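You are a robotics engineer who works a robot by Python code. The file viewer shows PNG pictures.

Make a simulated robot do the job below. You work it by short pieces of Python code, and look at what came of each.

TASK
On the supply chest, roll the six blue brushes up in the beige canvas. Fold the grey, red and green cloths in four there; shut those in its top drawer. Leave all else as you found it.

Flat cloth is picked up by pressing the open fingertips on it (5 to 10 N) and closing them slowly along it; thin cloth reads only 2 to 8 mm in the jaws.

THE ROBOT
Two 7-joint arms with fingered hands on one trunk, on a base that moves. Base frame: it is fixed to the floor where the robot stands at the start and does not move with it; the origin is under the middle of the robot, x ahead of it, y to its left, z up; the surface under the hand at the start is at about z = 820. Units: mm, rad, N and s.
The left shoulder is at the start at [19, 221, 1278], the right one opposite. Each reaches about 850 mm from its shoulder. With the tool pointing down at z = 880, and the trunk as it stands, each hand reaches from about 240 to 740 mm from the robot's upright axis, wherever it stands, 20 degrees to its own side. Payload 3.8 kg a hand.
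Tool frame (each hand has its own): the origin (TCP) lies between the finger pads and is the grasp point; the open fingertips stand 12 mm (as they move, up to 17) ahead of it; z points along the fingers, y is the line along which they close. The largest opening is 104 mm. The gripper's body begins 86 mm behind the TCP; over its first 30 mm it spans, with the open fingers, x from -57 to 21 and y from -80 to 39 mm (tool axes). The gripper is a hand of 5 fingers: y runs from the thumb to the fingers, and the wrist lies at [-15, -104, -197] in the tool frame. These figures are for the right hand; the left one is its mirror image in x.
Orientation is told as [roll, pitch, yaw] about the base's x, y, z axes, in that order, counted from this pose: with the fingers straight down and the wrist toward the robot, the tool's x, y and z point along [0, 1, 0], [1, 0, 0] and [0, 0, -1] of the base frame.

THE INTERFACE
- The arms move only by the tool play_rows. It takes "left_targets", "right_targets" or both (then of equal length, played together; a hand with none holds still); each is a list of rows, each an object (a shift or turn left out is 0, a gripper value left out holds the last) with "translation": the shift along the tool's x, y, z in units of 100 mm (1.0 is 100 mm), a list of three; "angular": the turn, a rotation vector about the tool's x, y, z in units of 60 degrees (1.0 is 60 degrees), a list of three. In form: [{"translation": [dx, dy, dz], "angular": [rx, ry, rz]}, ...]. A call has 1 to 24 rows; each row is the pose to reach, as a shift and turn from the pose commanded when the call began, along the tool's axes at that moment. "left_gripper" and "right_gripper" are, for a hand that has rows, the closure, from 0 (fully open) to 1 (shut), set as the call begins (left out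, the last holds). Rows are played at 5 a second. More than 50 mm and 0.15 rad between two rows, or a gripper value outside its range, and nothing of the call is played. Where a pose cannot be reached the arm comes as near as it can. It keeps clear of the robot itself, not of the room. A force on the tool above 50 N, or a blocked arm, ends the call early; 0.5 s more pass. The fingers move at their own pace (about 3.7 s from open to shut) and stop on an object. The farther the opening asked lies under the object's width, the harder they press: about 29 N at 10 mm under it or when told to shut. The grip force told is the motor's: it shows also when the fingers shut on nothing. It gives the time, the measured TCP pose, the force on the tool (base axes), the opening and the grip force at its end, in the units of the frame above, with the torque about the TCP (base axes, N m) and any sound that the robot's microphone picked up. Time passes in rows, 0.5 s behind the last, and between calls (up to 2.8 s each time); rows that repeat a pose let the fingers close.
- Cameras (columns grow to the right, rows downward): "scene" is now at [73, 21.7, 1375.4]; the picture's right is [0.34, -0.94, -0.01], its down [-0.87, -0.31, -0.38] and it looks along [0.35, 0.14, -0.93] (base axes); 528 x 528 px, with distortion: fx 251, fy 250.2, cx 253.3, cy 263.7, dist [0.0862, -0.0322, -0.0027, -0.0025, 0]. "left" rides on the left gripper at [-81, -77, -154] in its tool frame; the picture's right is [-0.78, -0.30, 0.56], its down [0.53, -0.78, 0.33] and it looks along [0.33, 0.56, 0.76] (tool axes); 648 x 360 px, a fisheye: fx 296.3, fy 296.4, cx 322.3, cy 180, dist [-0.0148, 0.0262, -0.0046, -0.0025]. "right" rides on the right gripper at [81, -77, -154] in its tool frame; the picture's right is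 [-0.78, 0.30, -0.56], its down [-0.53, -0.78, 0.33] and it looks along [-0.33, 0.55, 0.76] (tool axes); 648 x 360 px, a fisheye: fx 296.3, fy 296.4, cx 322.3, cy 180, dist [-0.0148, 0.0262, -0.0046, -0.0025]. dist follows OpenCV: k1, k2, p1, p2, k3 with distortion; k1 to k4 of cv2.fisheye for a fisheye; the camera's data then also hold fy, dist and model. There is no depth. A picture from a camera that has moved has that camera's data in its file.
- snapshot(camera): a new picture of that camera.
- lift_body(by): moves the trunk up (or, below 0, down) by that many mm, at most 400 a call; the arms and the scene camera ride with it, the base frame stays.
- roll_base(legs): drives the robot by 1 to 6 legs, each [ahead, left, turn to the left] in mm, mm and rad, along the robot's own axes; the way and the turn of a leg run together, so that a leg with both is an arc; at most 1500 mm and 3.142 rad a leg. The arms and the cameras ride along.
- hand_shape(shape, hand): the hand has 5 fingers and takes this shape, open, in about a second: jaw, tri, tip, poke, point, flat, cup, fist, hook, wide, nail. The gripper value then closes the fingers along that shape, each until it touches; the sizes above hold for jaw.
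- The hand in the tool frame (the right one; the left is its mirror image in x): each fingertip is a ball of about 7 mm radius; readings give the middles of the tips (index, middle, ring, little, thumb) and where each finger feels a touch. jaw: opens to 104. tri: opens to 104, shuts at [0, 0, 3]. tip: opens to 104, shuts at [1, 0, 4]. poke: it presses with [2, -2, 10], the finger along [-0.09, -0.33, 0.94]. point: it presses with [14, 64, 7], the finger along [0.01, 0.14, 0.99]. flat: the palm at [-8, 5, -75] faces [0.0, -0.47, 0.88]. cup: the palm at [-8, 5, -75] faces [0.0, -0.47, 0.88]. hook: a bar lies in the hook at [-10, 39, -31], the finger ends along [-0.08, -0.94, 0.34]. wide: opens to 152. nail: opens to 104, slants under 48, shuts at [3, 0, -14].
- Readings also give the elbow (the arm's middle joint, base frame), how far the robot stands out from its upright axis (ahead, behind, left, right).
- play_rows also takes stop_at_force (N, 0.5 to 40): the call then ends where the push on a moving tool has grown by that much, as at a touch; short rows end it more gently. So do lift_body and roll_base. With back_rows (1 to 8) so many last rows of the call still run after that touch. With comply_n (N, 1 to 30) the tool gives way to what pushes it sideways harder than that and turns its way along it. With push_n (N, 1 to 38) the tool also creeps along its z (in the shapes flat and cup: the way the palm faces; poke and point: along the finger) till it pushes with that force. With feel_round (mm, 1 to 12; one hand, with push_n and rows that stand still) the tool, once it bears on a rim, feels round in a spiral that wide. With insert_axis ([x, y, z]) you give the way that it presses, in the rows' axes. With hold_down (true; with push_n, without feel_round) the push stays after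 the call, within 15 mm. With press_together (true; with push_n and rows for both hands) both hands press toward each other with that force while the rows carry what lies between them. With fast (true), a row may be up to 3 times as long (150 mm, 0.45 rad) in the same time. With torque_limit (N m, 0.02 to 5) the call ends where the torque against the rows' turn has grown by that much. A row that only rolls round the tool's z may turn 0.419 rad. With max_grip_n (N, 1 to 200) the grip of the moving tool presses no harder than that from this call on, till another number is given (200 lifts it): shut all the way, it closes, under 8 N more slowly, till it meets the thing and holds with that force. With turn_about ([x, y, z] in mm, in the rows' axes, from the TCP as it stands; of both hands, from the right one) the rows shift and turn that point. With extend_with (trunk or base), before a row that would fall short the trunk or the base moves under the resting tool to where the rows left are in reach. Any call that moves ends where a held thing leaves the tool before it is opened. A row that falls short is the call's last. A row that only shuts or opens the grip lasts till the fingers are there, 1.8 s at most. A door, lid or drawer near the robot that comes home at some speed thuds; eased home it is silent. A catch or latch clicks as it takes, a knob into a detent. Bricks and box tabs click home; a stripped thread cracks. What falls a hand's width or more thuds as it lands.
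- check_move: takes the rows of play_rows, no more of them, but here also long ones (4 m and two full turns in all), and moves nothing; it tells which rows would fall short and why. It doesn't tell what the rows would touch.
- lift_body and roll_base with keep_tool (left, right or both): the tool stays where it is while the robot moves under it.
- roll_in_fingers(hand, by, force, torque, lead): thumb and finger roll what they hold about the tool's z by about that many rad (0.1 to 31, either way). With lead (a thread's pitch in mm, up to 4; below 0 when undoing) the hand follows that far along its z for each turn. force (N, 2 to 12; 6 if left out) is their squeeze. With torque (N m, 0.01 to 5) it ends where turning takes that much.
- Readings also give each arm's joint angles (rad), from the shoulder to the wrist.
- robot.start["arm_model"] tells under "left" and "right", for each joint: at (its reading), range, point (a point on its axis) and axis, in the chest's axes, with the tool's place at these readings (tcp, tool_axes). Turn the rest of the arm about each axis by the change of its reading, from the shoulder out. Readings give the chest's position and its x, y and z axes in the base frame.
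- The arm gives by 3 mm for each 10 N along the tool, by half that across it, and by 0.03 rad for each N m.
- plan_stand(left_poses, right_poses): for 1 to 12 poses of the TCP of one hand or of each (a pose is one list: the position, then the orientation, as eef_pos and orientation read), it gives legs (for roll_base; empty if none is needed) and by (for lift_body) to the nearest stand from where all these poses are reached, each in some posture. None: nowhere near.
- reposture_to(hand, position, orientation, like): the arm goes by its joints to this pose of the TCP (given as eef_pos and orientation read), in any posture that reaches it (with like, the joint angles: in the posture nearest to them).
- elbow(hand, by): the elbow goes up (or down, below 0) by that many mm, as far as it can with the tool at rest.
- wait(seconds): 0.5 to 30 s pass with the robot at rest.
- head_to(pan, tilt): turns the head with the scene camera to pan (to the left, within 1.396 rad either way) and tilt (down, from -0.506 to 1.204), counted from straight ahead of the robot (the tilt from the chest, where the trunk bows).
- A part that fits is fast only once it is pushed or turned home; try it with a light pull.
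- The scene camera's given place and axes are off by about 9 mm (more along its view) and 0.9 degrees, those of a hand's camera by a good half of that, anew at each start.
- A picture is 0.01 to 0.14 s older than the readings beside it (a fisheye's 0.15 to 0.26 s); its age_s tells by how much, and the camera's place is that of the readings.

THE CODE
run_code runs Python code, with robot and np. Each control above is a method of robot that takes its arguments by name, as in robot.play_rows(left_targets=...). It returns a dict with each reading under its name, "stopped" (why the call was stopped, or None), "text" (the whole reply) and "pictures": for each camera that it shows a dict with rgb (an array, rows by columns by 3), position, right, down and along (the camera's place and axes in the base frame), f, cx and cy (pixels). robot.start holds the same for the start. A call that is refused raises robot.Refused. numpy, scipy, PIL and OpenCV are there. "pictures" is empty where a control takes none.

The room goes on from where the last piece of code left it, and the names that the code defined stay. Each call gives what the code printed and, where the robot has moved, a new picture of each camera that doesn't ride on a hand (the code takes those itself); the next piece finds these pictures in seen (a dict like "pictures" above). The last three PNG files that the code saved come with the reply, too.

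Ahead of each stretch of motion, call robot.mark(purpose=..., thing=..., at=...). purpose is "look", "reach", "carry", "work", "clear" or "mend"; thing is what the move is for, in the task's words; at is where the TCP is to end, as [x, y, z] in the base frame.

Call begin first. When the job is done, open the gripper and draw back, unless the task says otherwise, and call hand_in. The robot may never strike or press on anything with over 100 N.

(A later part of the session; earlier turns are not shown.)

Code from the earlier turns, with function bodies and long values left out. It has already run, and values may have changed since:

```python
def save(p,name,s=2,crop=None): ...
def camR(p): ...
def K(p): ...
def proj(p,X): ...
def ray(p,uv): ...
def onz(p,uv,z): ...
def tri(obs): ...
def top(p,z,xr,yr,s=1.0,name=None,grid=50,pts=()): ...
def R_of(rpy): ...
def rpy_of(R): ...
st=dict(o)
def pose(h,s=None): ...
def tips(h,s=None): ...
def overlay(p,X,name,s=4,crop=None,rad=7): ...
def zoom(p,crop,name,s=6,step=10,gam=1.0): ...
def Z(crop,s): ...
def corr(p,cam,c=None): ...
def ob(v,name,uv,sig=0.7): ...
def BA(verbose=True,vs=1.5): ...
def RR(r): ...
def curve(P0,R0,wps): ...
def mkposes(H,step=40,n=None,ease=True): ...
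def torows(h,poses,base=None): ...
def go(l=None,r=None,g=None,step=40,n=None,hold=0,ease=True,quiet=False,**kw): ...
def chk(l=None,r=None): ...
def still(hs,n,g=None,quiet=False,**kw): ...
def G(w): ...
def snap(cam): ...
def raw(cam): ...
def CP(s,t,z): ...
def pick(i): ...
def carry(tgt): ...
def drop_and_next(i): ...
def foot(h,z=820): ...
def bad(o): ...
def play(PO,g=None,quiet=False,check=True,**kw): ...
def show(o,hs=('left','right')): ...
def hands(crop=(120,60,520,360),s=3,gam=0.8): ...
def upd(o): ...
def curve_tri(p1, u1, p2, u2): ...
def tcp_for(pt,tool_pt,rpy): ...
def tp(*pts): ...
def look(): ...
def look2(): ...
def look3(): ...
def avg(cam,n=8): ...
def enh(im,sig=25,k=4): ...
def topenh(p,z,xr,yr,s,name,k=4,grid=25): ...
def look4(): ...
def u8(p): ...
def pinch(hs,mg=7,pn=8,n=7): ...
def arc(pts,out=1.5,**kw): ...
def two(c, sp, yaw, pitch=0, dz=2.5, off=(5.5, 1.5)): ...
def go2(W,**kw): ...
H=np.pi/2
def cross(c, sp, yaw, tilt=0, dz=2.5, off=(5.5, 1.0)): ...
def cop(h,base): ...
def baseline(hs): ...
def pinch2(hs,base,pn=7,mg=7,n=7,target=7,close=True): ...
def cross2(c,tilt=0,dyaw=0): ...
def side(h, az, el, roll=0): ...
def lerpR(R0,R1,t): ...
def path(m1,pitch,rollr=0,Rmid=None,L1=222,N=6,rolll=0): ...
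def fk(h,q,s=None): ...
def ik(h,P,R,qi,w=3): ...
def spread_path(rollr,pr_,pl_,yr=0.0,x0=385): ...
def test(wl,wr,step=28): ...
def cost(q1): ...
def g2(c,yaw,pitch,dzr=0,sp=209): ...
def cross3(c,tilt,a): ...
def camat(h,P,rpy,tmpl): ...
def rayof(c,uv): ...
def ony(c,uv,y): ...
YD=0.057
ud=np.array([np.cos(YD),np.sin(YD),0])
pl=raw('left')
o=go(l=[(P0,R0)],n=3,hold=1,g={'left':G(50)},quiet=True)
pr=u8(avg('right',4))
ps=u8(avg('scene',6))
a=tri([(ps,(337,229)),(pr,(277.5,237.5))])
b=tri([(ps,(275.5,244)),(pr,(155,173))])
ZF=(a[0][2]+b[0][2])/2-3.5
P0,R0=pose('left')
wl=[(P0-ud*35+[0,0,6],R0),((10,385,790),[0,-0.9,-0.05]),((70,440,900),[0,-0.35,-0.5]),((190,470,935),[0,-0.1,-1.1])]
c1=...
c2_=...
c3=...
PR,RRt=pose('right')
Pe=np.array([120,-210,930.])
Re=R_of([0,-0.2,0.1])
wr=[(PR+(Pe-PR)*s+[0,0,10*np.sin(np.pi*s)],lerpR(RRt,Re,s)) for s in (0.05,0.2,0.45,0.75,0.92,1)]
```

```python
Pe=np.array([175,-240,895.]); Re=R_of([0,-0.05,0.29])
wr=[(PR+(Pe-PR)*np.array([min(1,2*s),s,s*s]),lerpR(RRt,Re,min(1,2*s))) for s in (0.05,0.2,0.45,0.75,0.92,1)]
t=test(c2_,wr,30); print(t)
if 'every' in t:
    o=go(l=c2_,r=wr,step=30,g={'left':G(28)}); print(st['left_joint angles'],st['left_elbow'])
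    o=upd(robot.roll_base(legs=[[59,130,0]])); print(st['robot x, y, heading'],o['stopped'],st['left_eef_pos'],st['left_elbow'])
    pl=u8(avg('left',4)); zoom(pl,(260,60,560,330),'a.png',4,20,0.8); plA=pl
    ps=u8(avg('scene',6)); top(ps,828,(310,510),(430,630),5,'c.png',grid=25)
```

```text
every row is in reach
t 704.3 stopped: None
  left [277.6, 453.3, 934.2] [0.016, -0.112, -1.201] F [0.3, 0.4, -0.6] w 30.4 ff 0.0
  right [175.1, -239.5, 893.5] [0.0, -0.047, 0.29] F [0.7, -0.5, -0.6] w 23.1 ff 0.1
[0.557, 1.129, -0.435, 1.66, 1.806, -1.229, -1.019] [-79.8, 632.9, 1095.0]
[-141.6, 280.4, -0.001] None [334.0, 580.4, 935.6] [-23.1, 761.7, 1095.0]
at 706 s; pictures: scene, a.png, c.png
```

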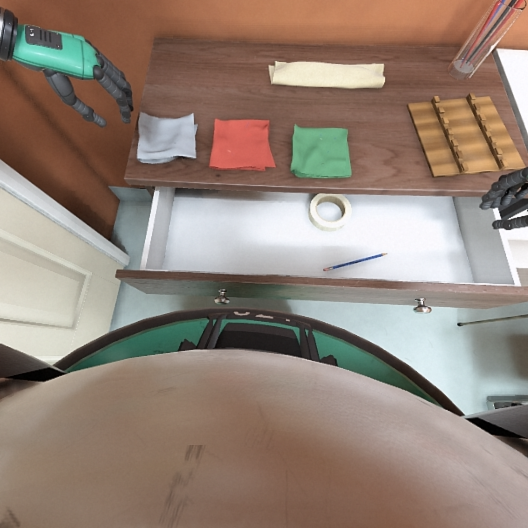

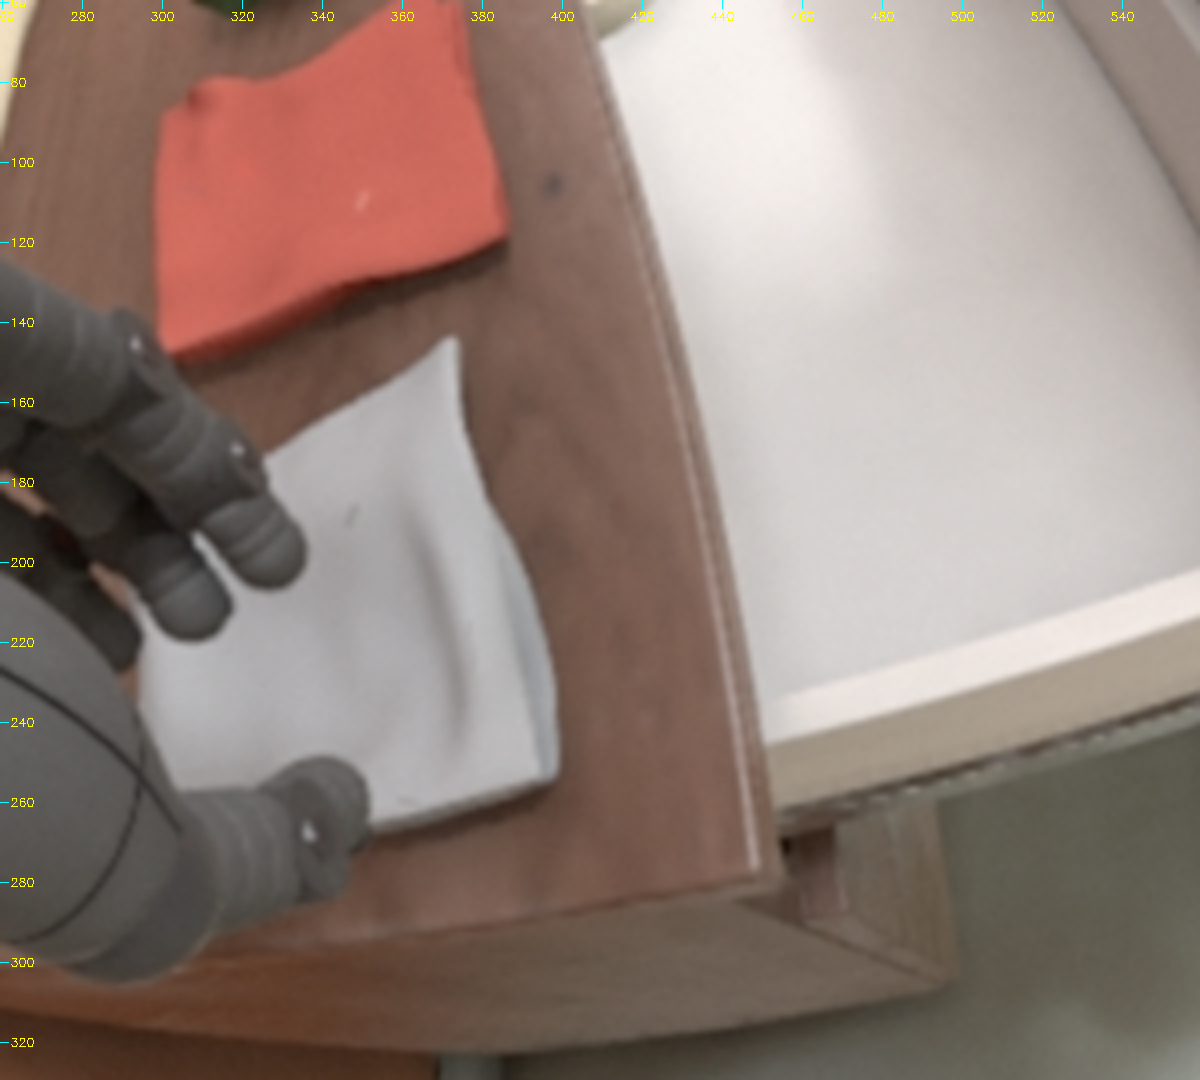

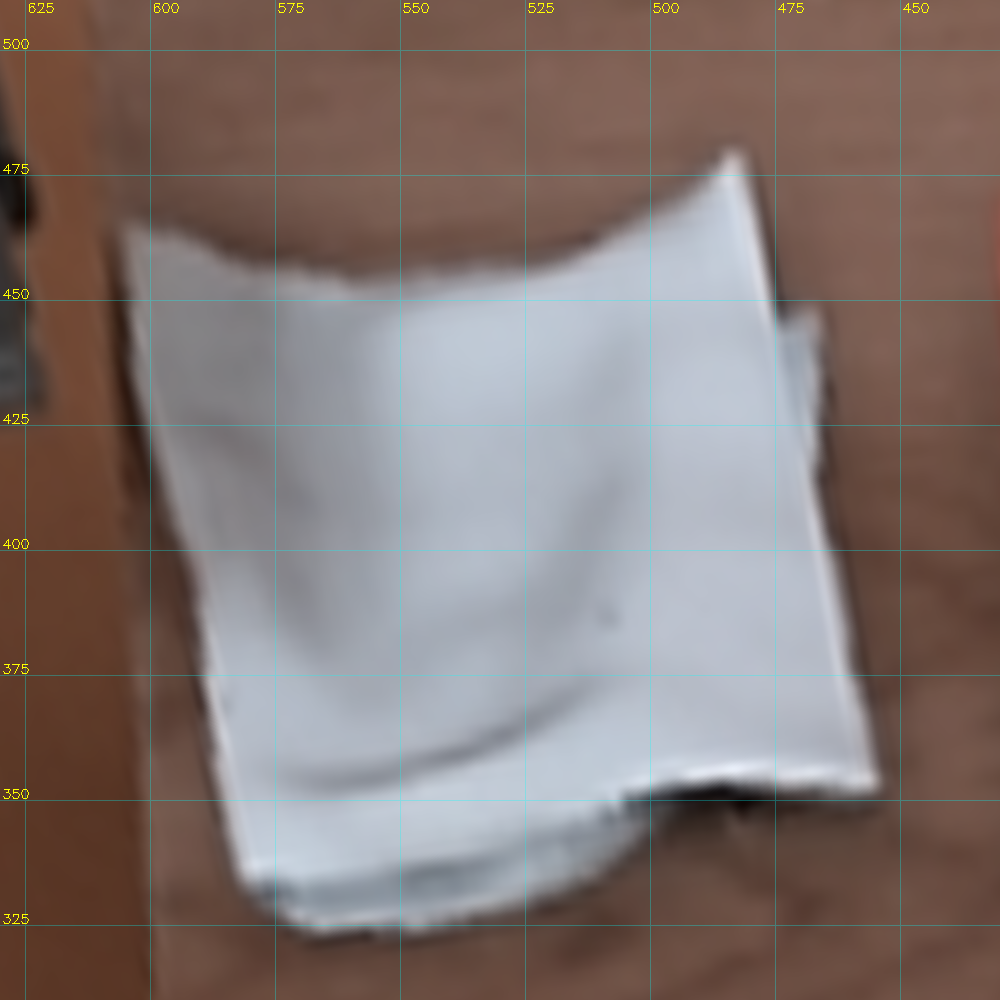

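```python
o=go(l=[((385,588,885),[0,-0.03,-1.36]),((398,587,866),[0,0,-H+0.19])],step=20)
pl=u8(avg('left',4)); zoom(pl,(260,110,500,330),'a.png',5,20,0.8)
top(pl,832,(320,490),(520,640),6,'b.png',grid=25,pts=tips('left'))
zoom(plA,(330,220,420,300),'c.png',10,10,0.8)
```

```text
t 707.5 stopped: None
  left [398.5, 590.0, 864.6] [-0.005, 0.0, -1.379] F [-0.1, 0.6, -0.3] w 30.4 ff 0.0
at 707 s; pictures: scene, a.png, b.png, c.png
```

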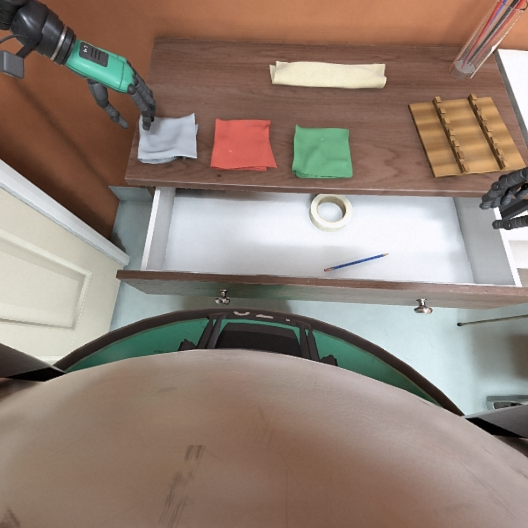

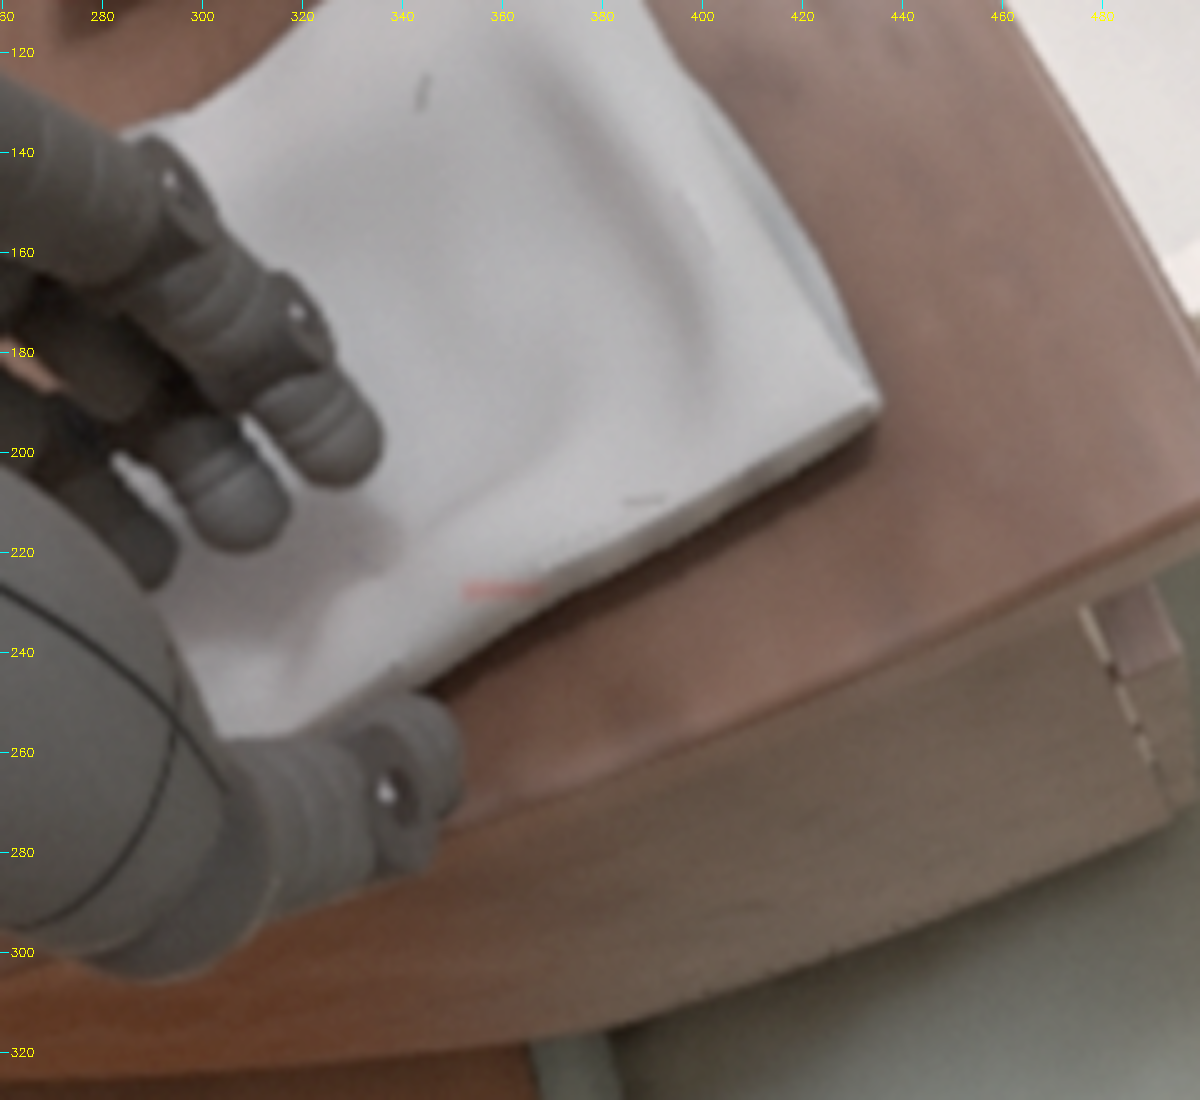

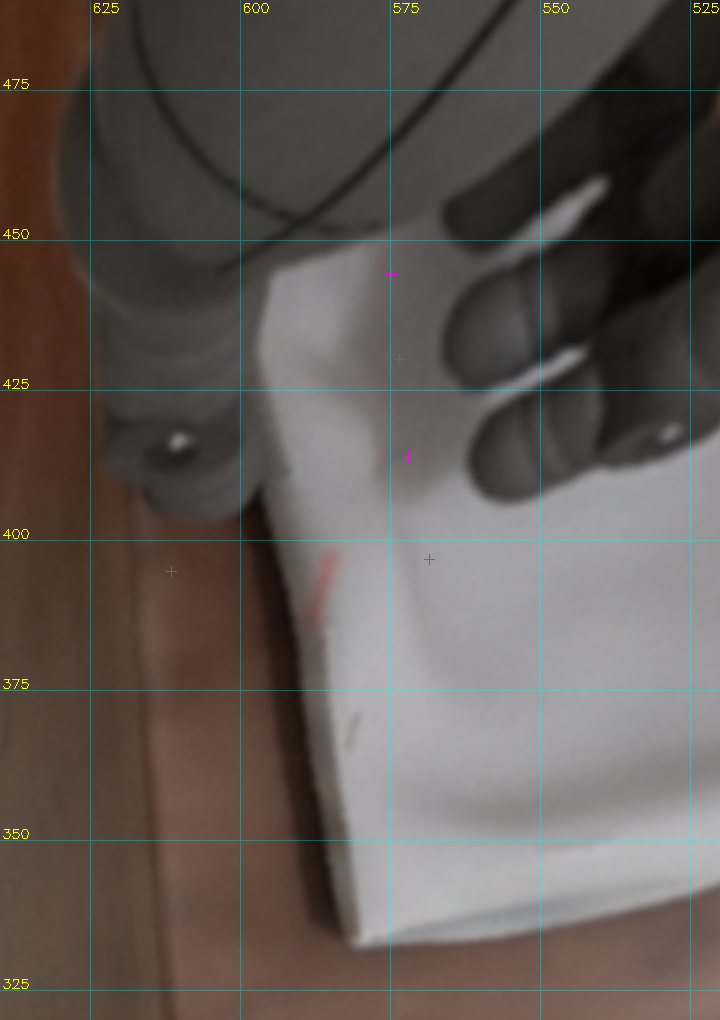

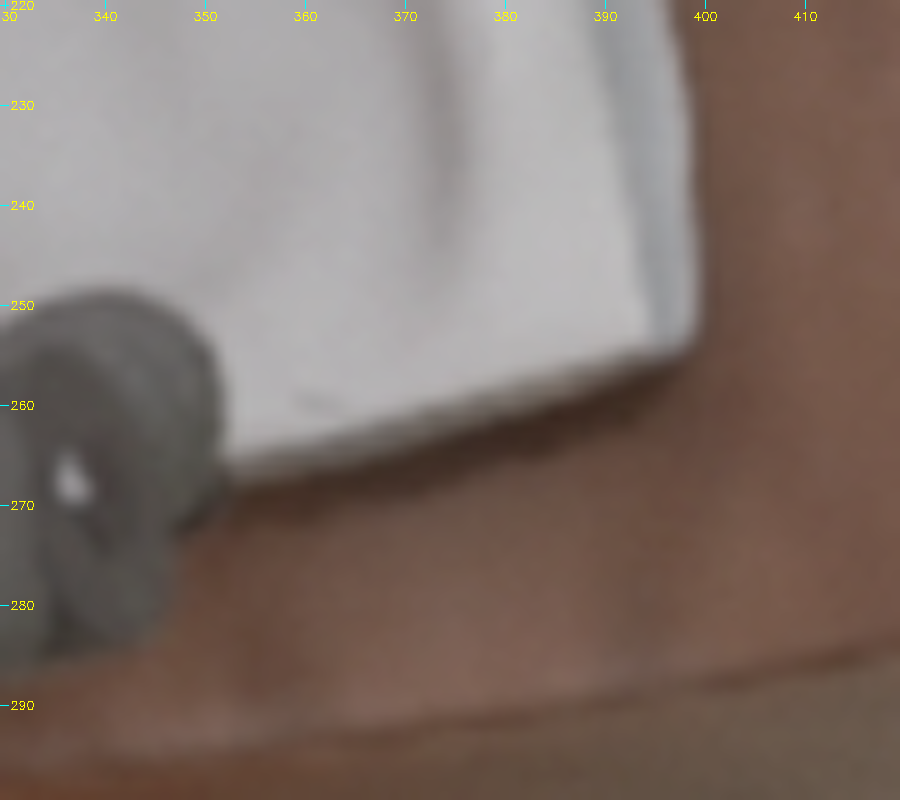

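```python
YP=-H+0.19
B=baseline(('left',))
o=go(l=[((398,586.5,839),[0,0,YP])],step=12,quiet=True)
o=still(('left',),3,push_n=5,quiet=True); print(st['left_eef_pos'],cop('left',B))
o=still(('left',),6,g=1,push_n=5,max_grip_n=7)
if st['left_finger_force']<6: o=still(('left',),2,push_n=5)
print(st['left_fingertips'])
pl=raw('left'); zoom(pl,(260,110,500,330),'a.png',4,20,0.8)
robot.mark(purpose='carry',thing='grey cloth',at=[398,570,885])
o=go(l=[((398,574,885),[0,0,YP])],step=14)
pl=raw('left'); zoom(pl,(260,110,500,330),'b.png',4,20,0.8)
ps=raw('scene'); zoom(ps,(100,70,230,190),'c.png',7,10,0.9)
```

```text
[399.0, 586.2, 836.2] (14.365353299874657, -11.562377506474169, np.float64(4.5))
t 712.3 stopped: None
  left [399.2, 586.4, 836.6] [0.005, -0.005, -1.381] F [-0.6, 1.3, 4.8] w 0.0 ff 7.5
  * left_mean force [-0.4, 1.03, 4.62]
[[-6.3, 6.0, 4.0], [10.9, 3.2, 2.6], [27.6, 0.4, -0.3], [42.8, 1.8, -11.5], [-0.2, -10.3, 2.7]]
t 713.7 stopped: None
  left [397.5, 574.2, 882.6] [-0.004, 0.005, -1.379] F [0.1, 0.5, -0.6] w 0.0 ff 7.0
at 714 s; pictures: scene, a.png, b.png, c.png
```

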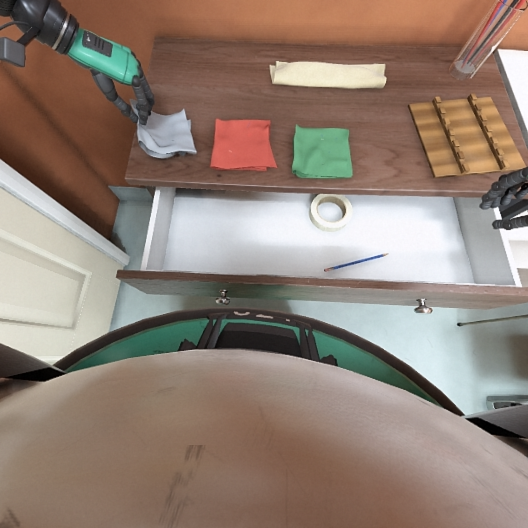

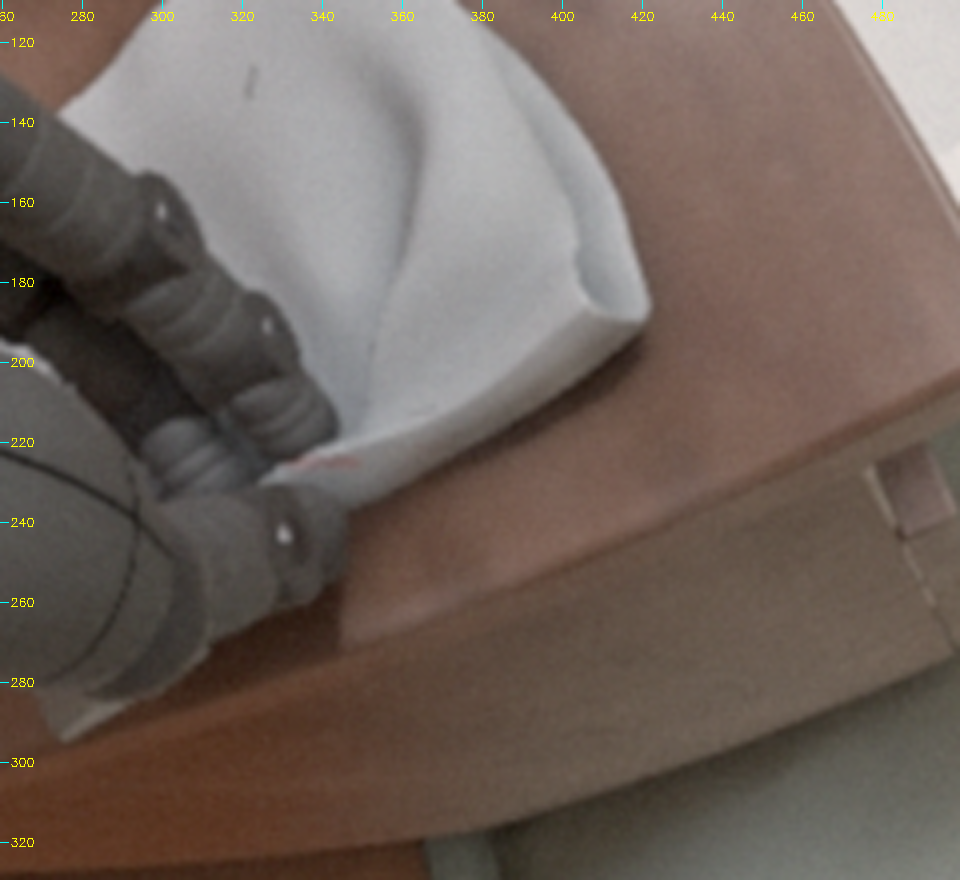

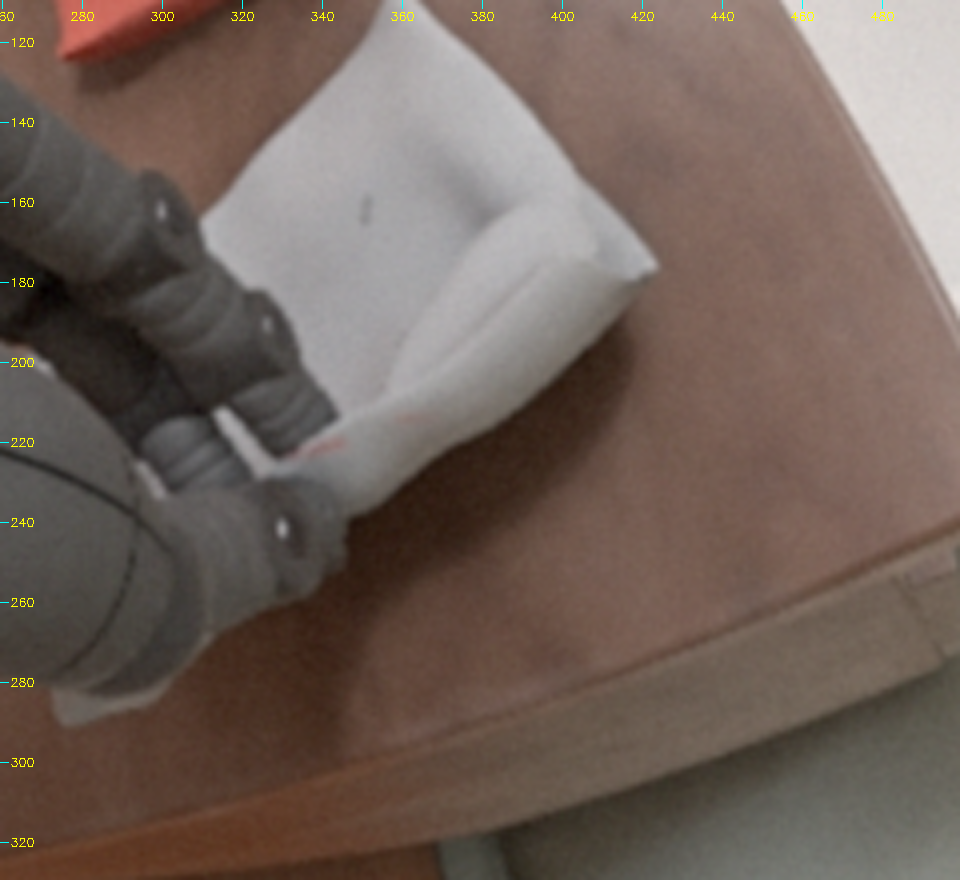

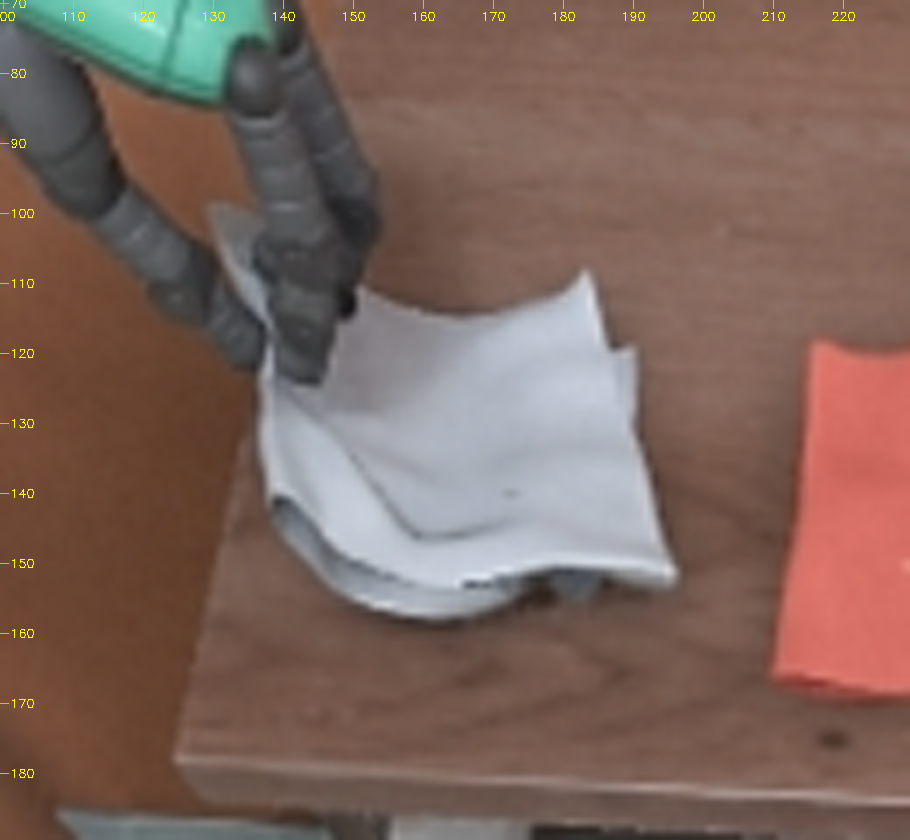

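```python
YQ=-H+YD
robot.mark(purpose='carry',thing='grey cloth',at=[203,495,900])
o=go(l=[((394,545,945),[0,0,YP]),((360,525,982),[0,0,YP-0.03]),((240,505,978),[0,0.03,YQ]),((203,497,925),[0,0.05,YQ])],step=24)
pl=u8(avg('left',3)); zoom(pl,(240,110,560,360),'a.png',3.5,20,0.8)
ps=u8(avg('scene',4)); zoom(ps,(90,130,230,290),'c.png',7,10,0.9)
```

```text
t 717.5 stopped: None
  left [202.7, 497.4, 923.9] [0.003, 0.047, -1.518] F [0.3, 0.3, -0.4] w 0.0 ff 7.1
at 719 s; pictures: scene, a.png, c.png
```

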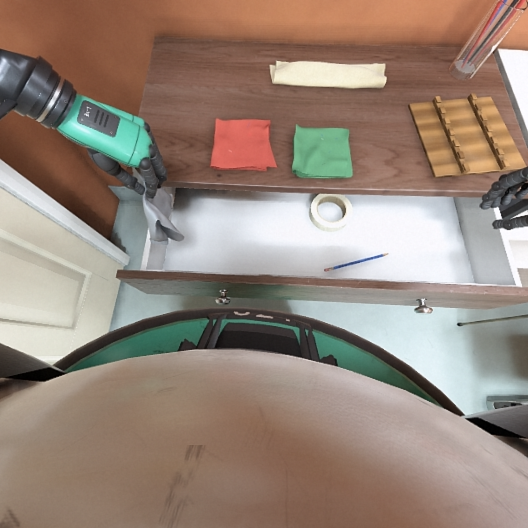

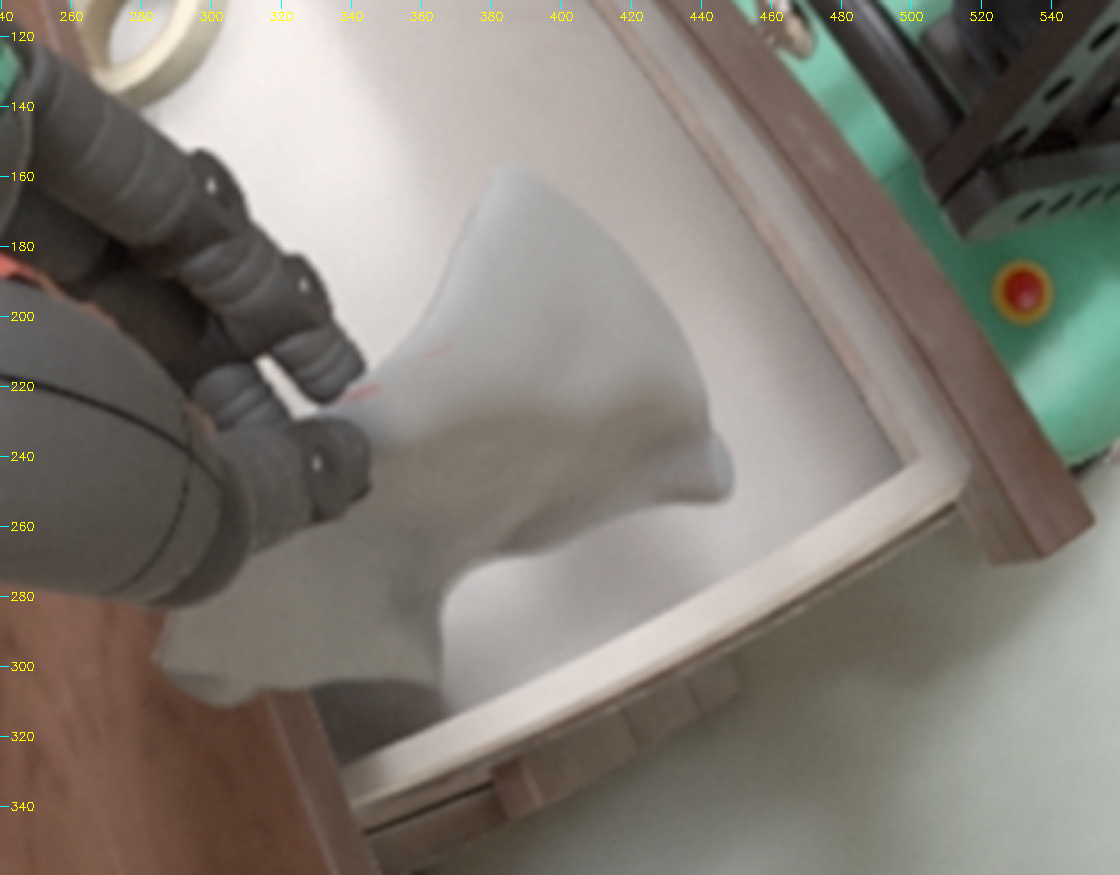

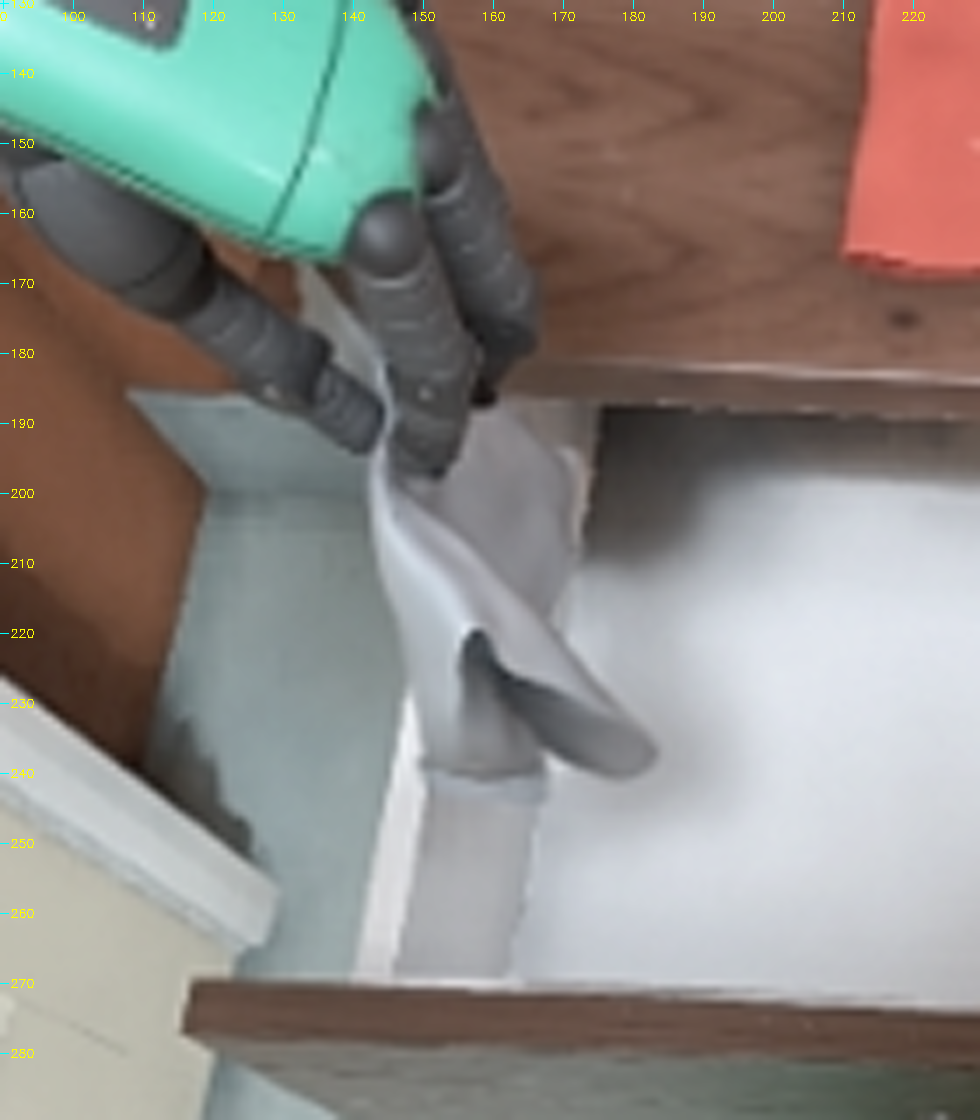

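```python
plc=dict(pl); plc['position']=np.array(pl['position'])-[5.5,1.5,2.5]
print('front top L back corner',tri([(plc,(537,269)),(ps,(117,270))]),'front',tri([(plc,(552,258)),(ps,(116,277))]))
for z in (760,775,790): print(z,[np.round(onz(pl,uv,z)[0]) for uv in ((502,243),(338,329),(410,111))],[np.round(onz(ps,uv,z)[0]) for uv in ((146,268),(150,230))])
print('floor edge',[np.round(onz(ps,uv,661)[0]) for uv in ((163,268),(172,215))],np.round(onz(pl,(497,243),661)))
print('chest edge',[np.round(onz(pl,uv,822)[0]) for uv in ((318,312),(333,355))])
print('L half near corner',tri([(plc,(447,251)),(ps,(166,243))]),tri([(plc,(447,251)),(ps,(150,239))]),'fold near',tri([(plc,(386,158)),(ps,(157,220))]),'fold far',tri([(plc,(284,298)),(ps,(132,167))]))
print('R near corner',[np.round(onz(ps,(183,237),z)[0]) for z in (800,820,840)])
```

```text
front top L back corner (array([ 83.961, 579.878, 786.119]), [0.7161188102128436, 0.716118810213008]) front (array([ 67.913, 577.364, 787.84 ]), [1.7609224883007903, 1.7609224883007082])
760 [array([107., 542., 760.]), array([320., 557., 760.]), array([125., 347., 760.])] [array([103., 535., 760.]), array([194., 549., 760.])]
775 [array([108., 543., 775.]), array([311., 557., 775.]), array([125., 357., 775.])] [array([ 98., 528., 775.]), array([188., 541., 775.])]
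790 [array([109., 544., 790.]), array([301., 557., 790.]), array([125., 367., 790.])] [array([ 94., 521., 790.]), array([181., 534., 790.])]
floor edge [array([135., 539., 661.]), array([292., 548., 661.])] [[108. 532. 661.]]
chest edge [array([298., 535., 822.]), array([297., 583., 822.])]
L half near corner (array([166.174, 515.186, 743.623]), [7.167768228881717, 7.167768228881744]) (array([154.241, 524.941, 799.299]), [1.8146406433492535, 1.8146406433492654]) fold near (array([147.897, 468.533, 908.164]), [0.26103604621555526, 0.2610360462156153]) fold far (array([241.492, 528.168, 921.898]), [3.7461057783004907, 3.746105778300664])
R near corner [array([169., 457., 800.]), array([160., 450., 820.]), array([151., 443., 840.])]
at 719 s; pictures: none, as the robot has not moved
```

```python
def dp(y,z,pitch,x0=203): return ((x0+(497-y)*YD,y,z),[0,pitch,YQ])
robot.mark(purpose='carry',thing='grey cloth',at=[209,390,684])
wl=[dp(496,850,0.12),dp(506,805,0.28),dp(500,786,0.34),dp(474,766,0.35),dp(430,722,0.32),dp(402,695,0.26),dp(391,685,0.22)]
print(test(wl,None,15))
o=go(l=wl,step=15); print(st['left_elbow'])
pl=u8(avg('left',3)); zoom(pl,(240,110,560,360),'a.png',3.5,20,0.8)
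ps=u8(avg('scene',4)); zoom(ps,(130,170,270,290),'c.png',7,10,1.2)
```

```text
every row is in reach
t 725.1 stopped: None
  left [209.3, 391.0, 685.4] [-0.003, 0.223, -1.517] F [-0.2, 0.6, 1.0] w 0.0 ff 7.2
[-15.0, 667.0, 977.1]
at 725 s; pictures: scene, a.png, c.png
```

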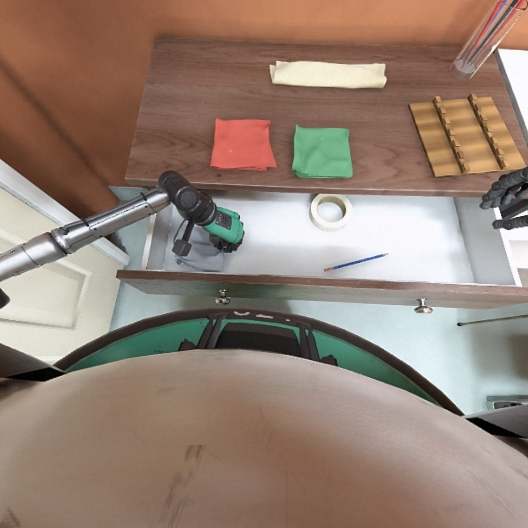

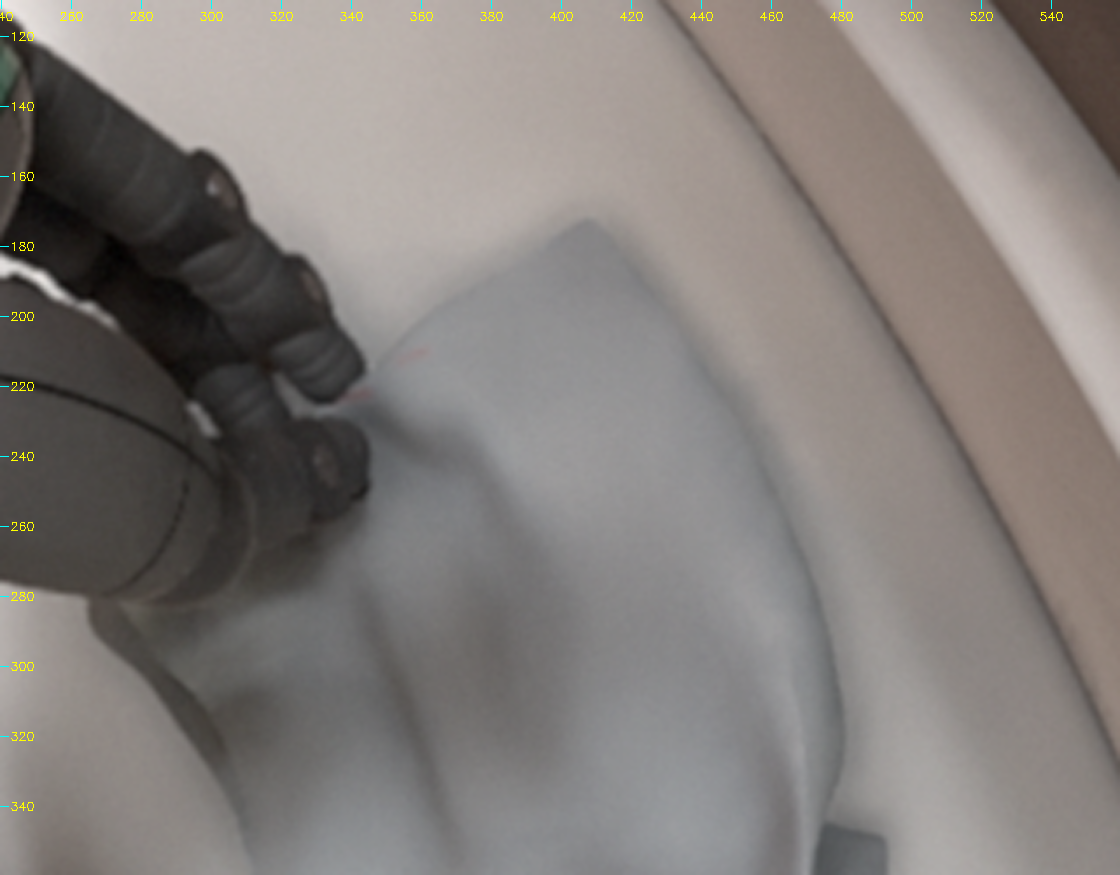

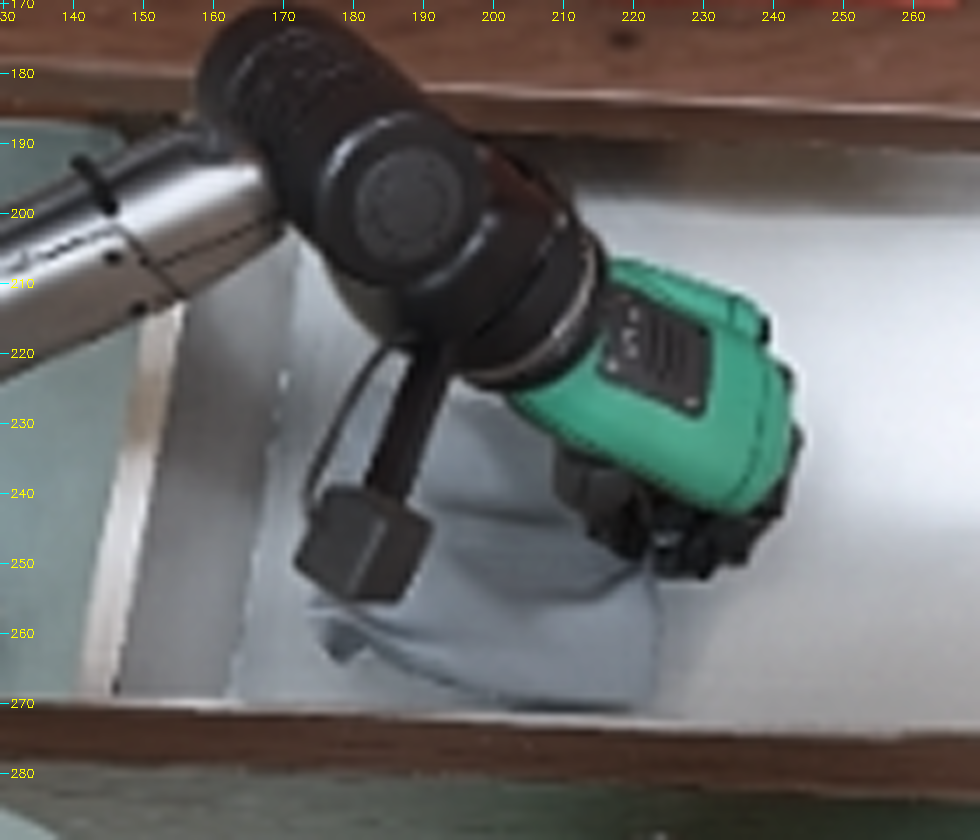

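```python
print(pose('left'), pose('right'))
```

```text
(array([209.3, 391. , 685.4]), array([[ 0.999,  0.052, -0.015],
       [ 0.054, -0.974,  0.221],
       [-0.003, -0.221, -0.975]])) (array([ 233.4, -109.1,  894. ]), array([[-0.286,  0.957,  0.045],
       [ 0.958,  0.286,  0.013],
       [-0.   ,  0.047, -0.999]]))
at 725 s; pictures: none, as the robot has not moved
```

```python
robot.mark(purpose='clear',thing='grey cloth',at=[215,378,850])
o=go(l=[dp(386,688,0.22)],g=G(24),n=3,hold=3); 
print(tips('left'))
o=go(l=[dp(378,694,0.2),dp(374,740,0.12),dp(378,860,0.0,x0=215)],step=30)
p=avg('scene',4)
zoom(u8(p),(0,150,400,528),'a.png',2.5,20,0.8)
zoom(raw('left'),(0,0,648,360),'b.png',1.8,40,0.8)
```

```text
t 727.2 stopped: None
  left [208.8, 385.0, 687.0] [0.005, 0.222, -1.507] F [0.1, 0.5, -0.4] w 25.5 ff 0.0
  * left_mean force [0.1, 0.46, -0.49]
[[203.916 367.68  678.627]
 [220.592 368.563 678.98 ]
 [236.73  368.139 683.142]
 [253.306 364.968 694.575]
 [207.631 405.092 688.673]]
t 729.2 stopped: None
  left [222.4, 379.3, 861.1] [-0.002, -0.004, -1.515] F [0.0, 0.3, -0.5] w 25.3 ff 0.0
at 729 s; pictures: scene, a.png, b.png
```

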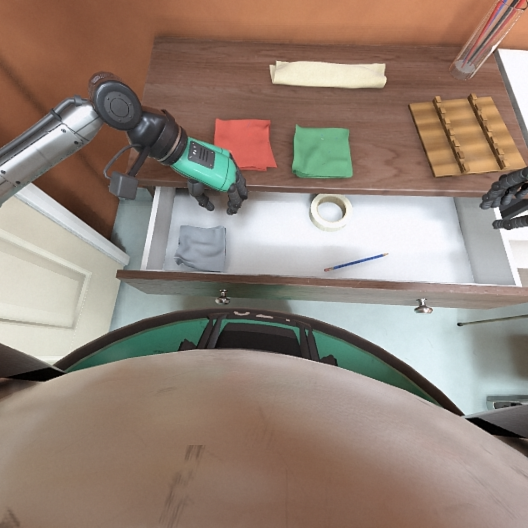

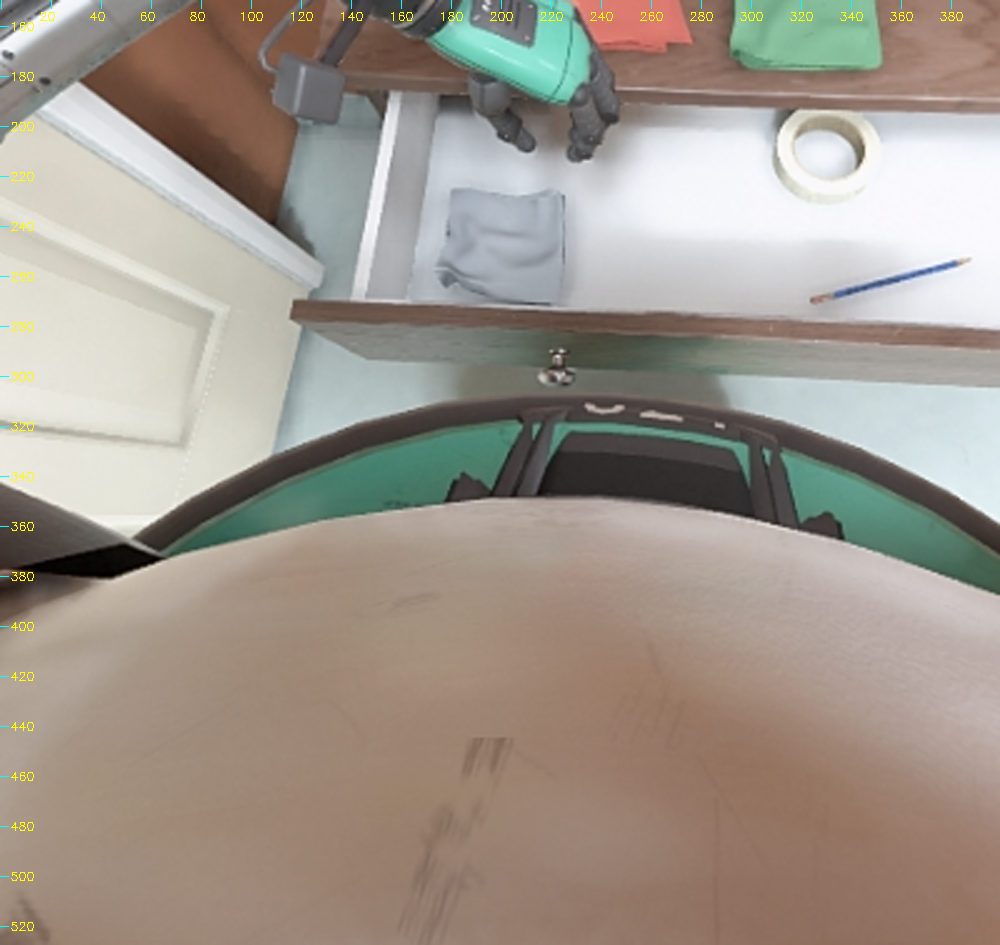

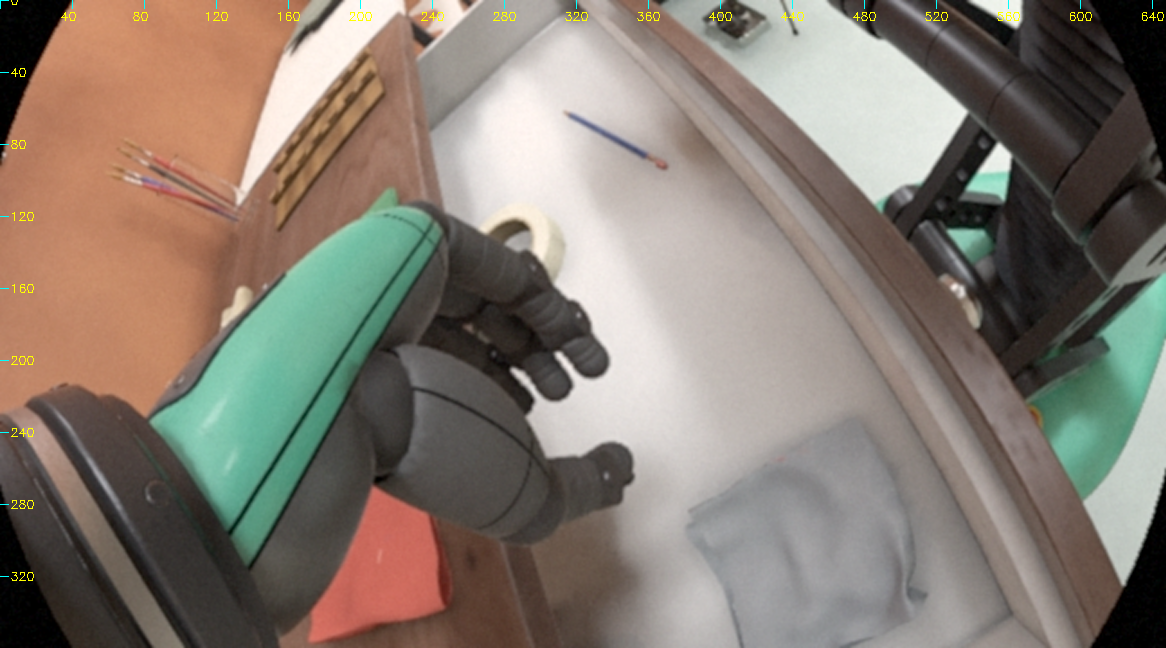

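```python
p=u8(avg('scene',12)); pl=u8(avg('left',10))
a=top(p,668,(90,330),(330,580),3.0,'a.png',50)
b=top(pl,668,(90,330),(330,580),3.0,'b.png',50)
top(p,826,(300,520),(80,480),2.6,'c.png',50)
```

```text
at 729 s; pictures: a.png, b.png, c.png
```

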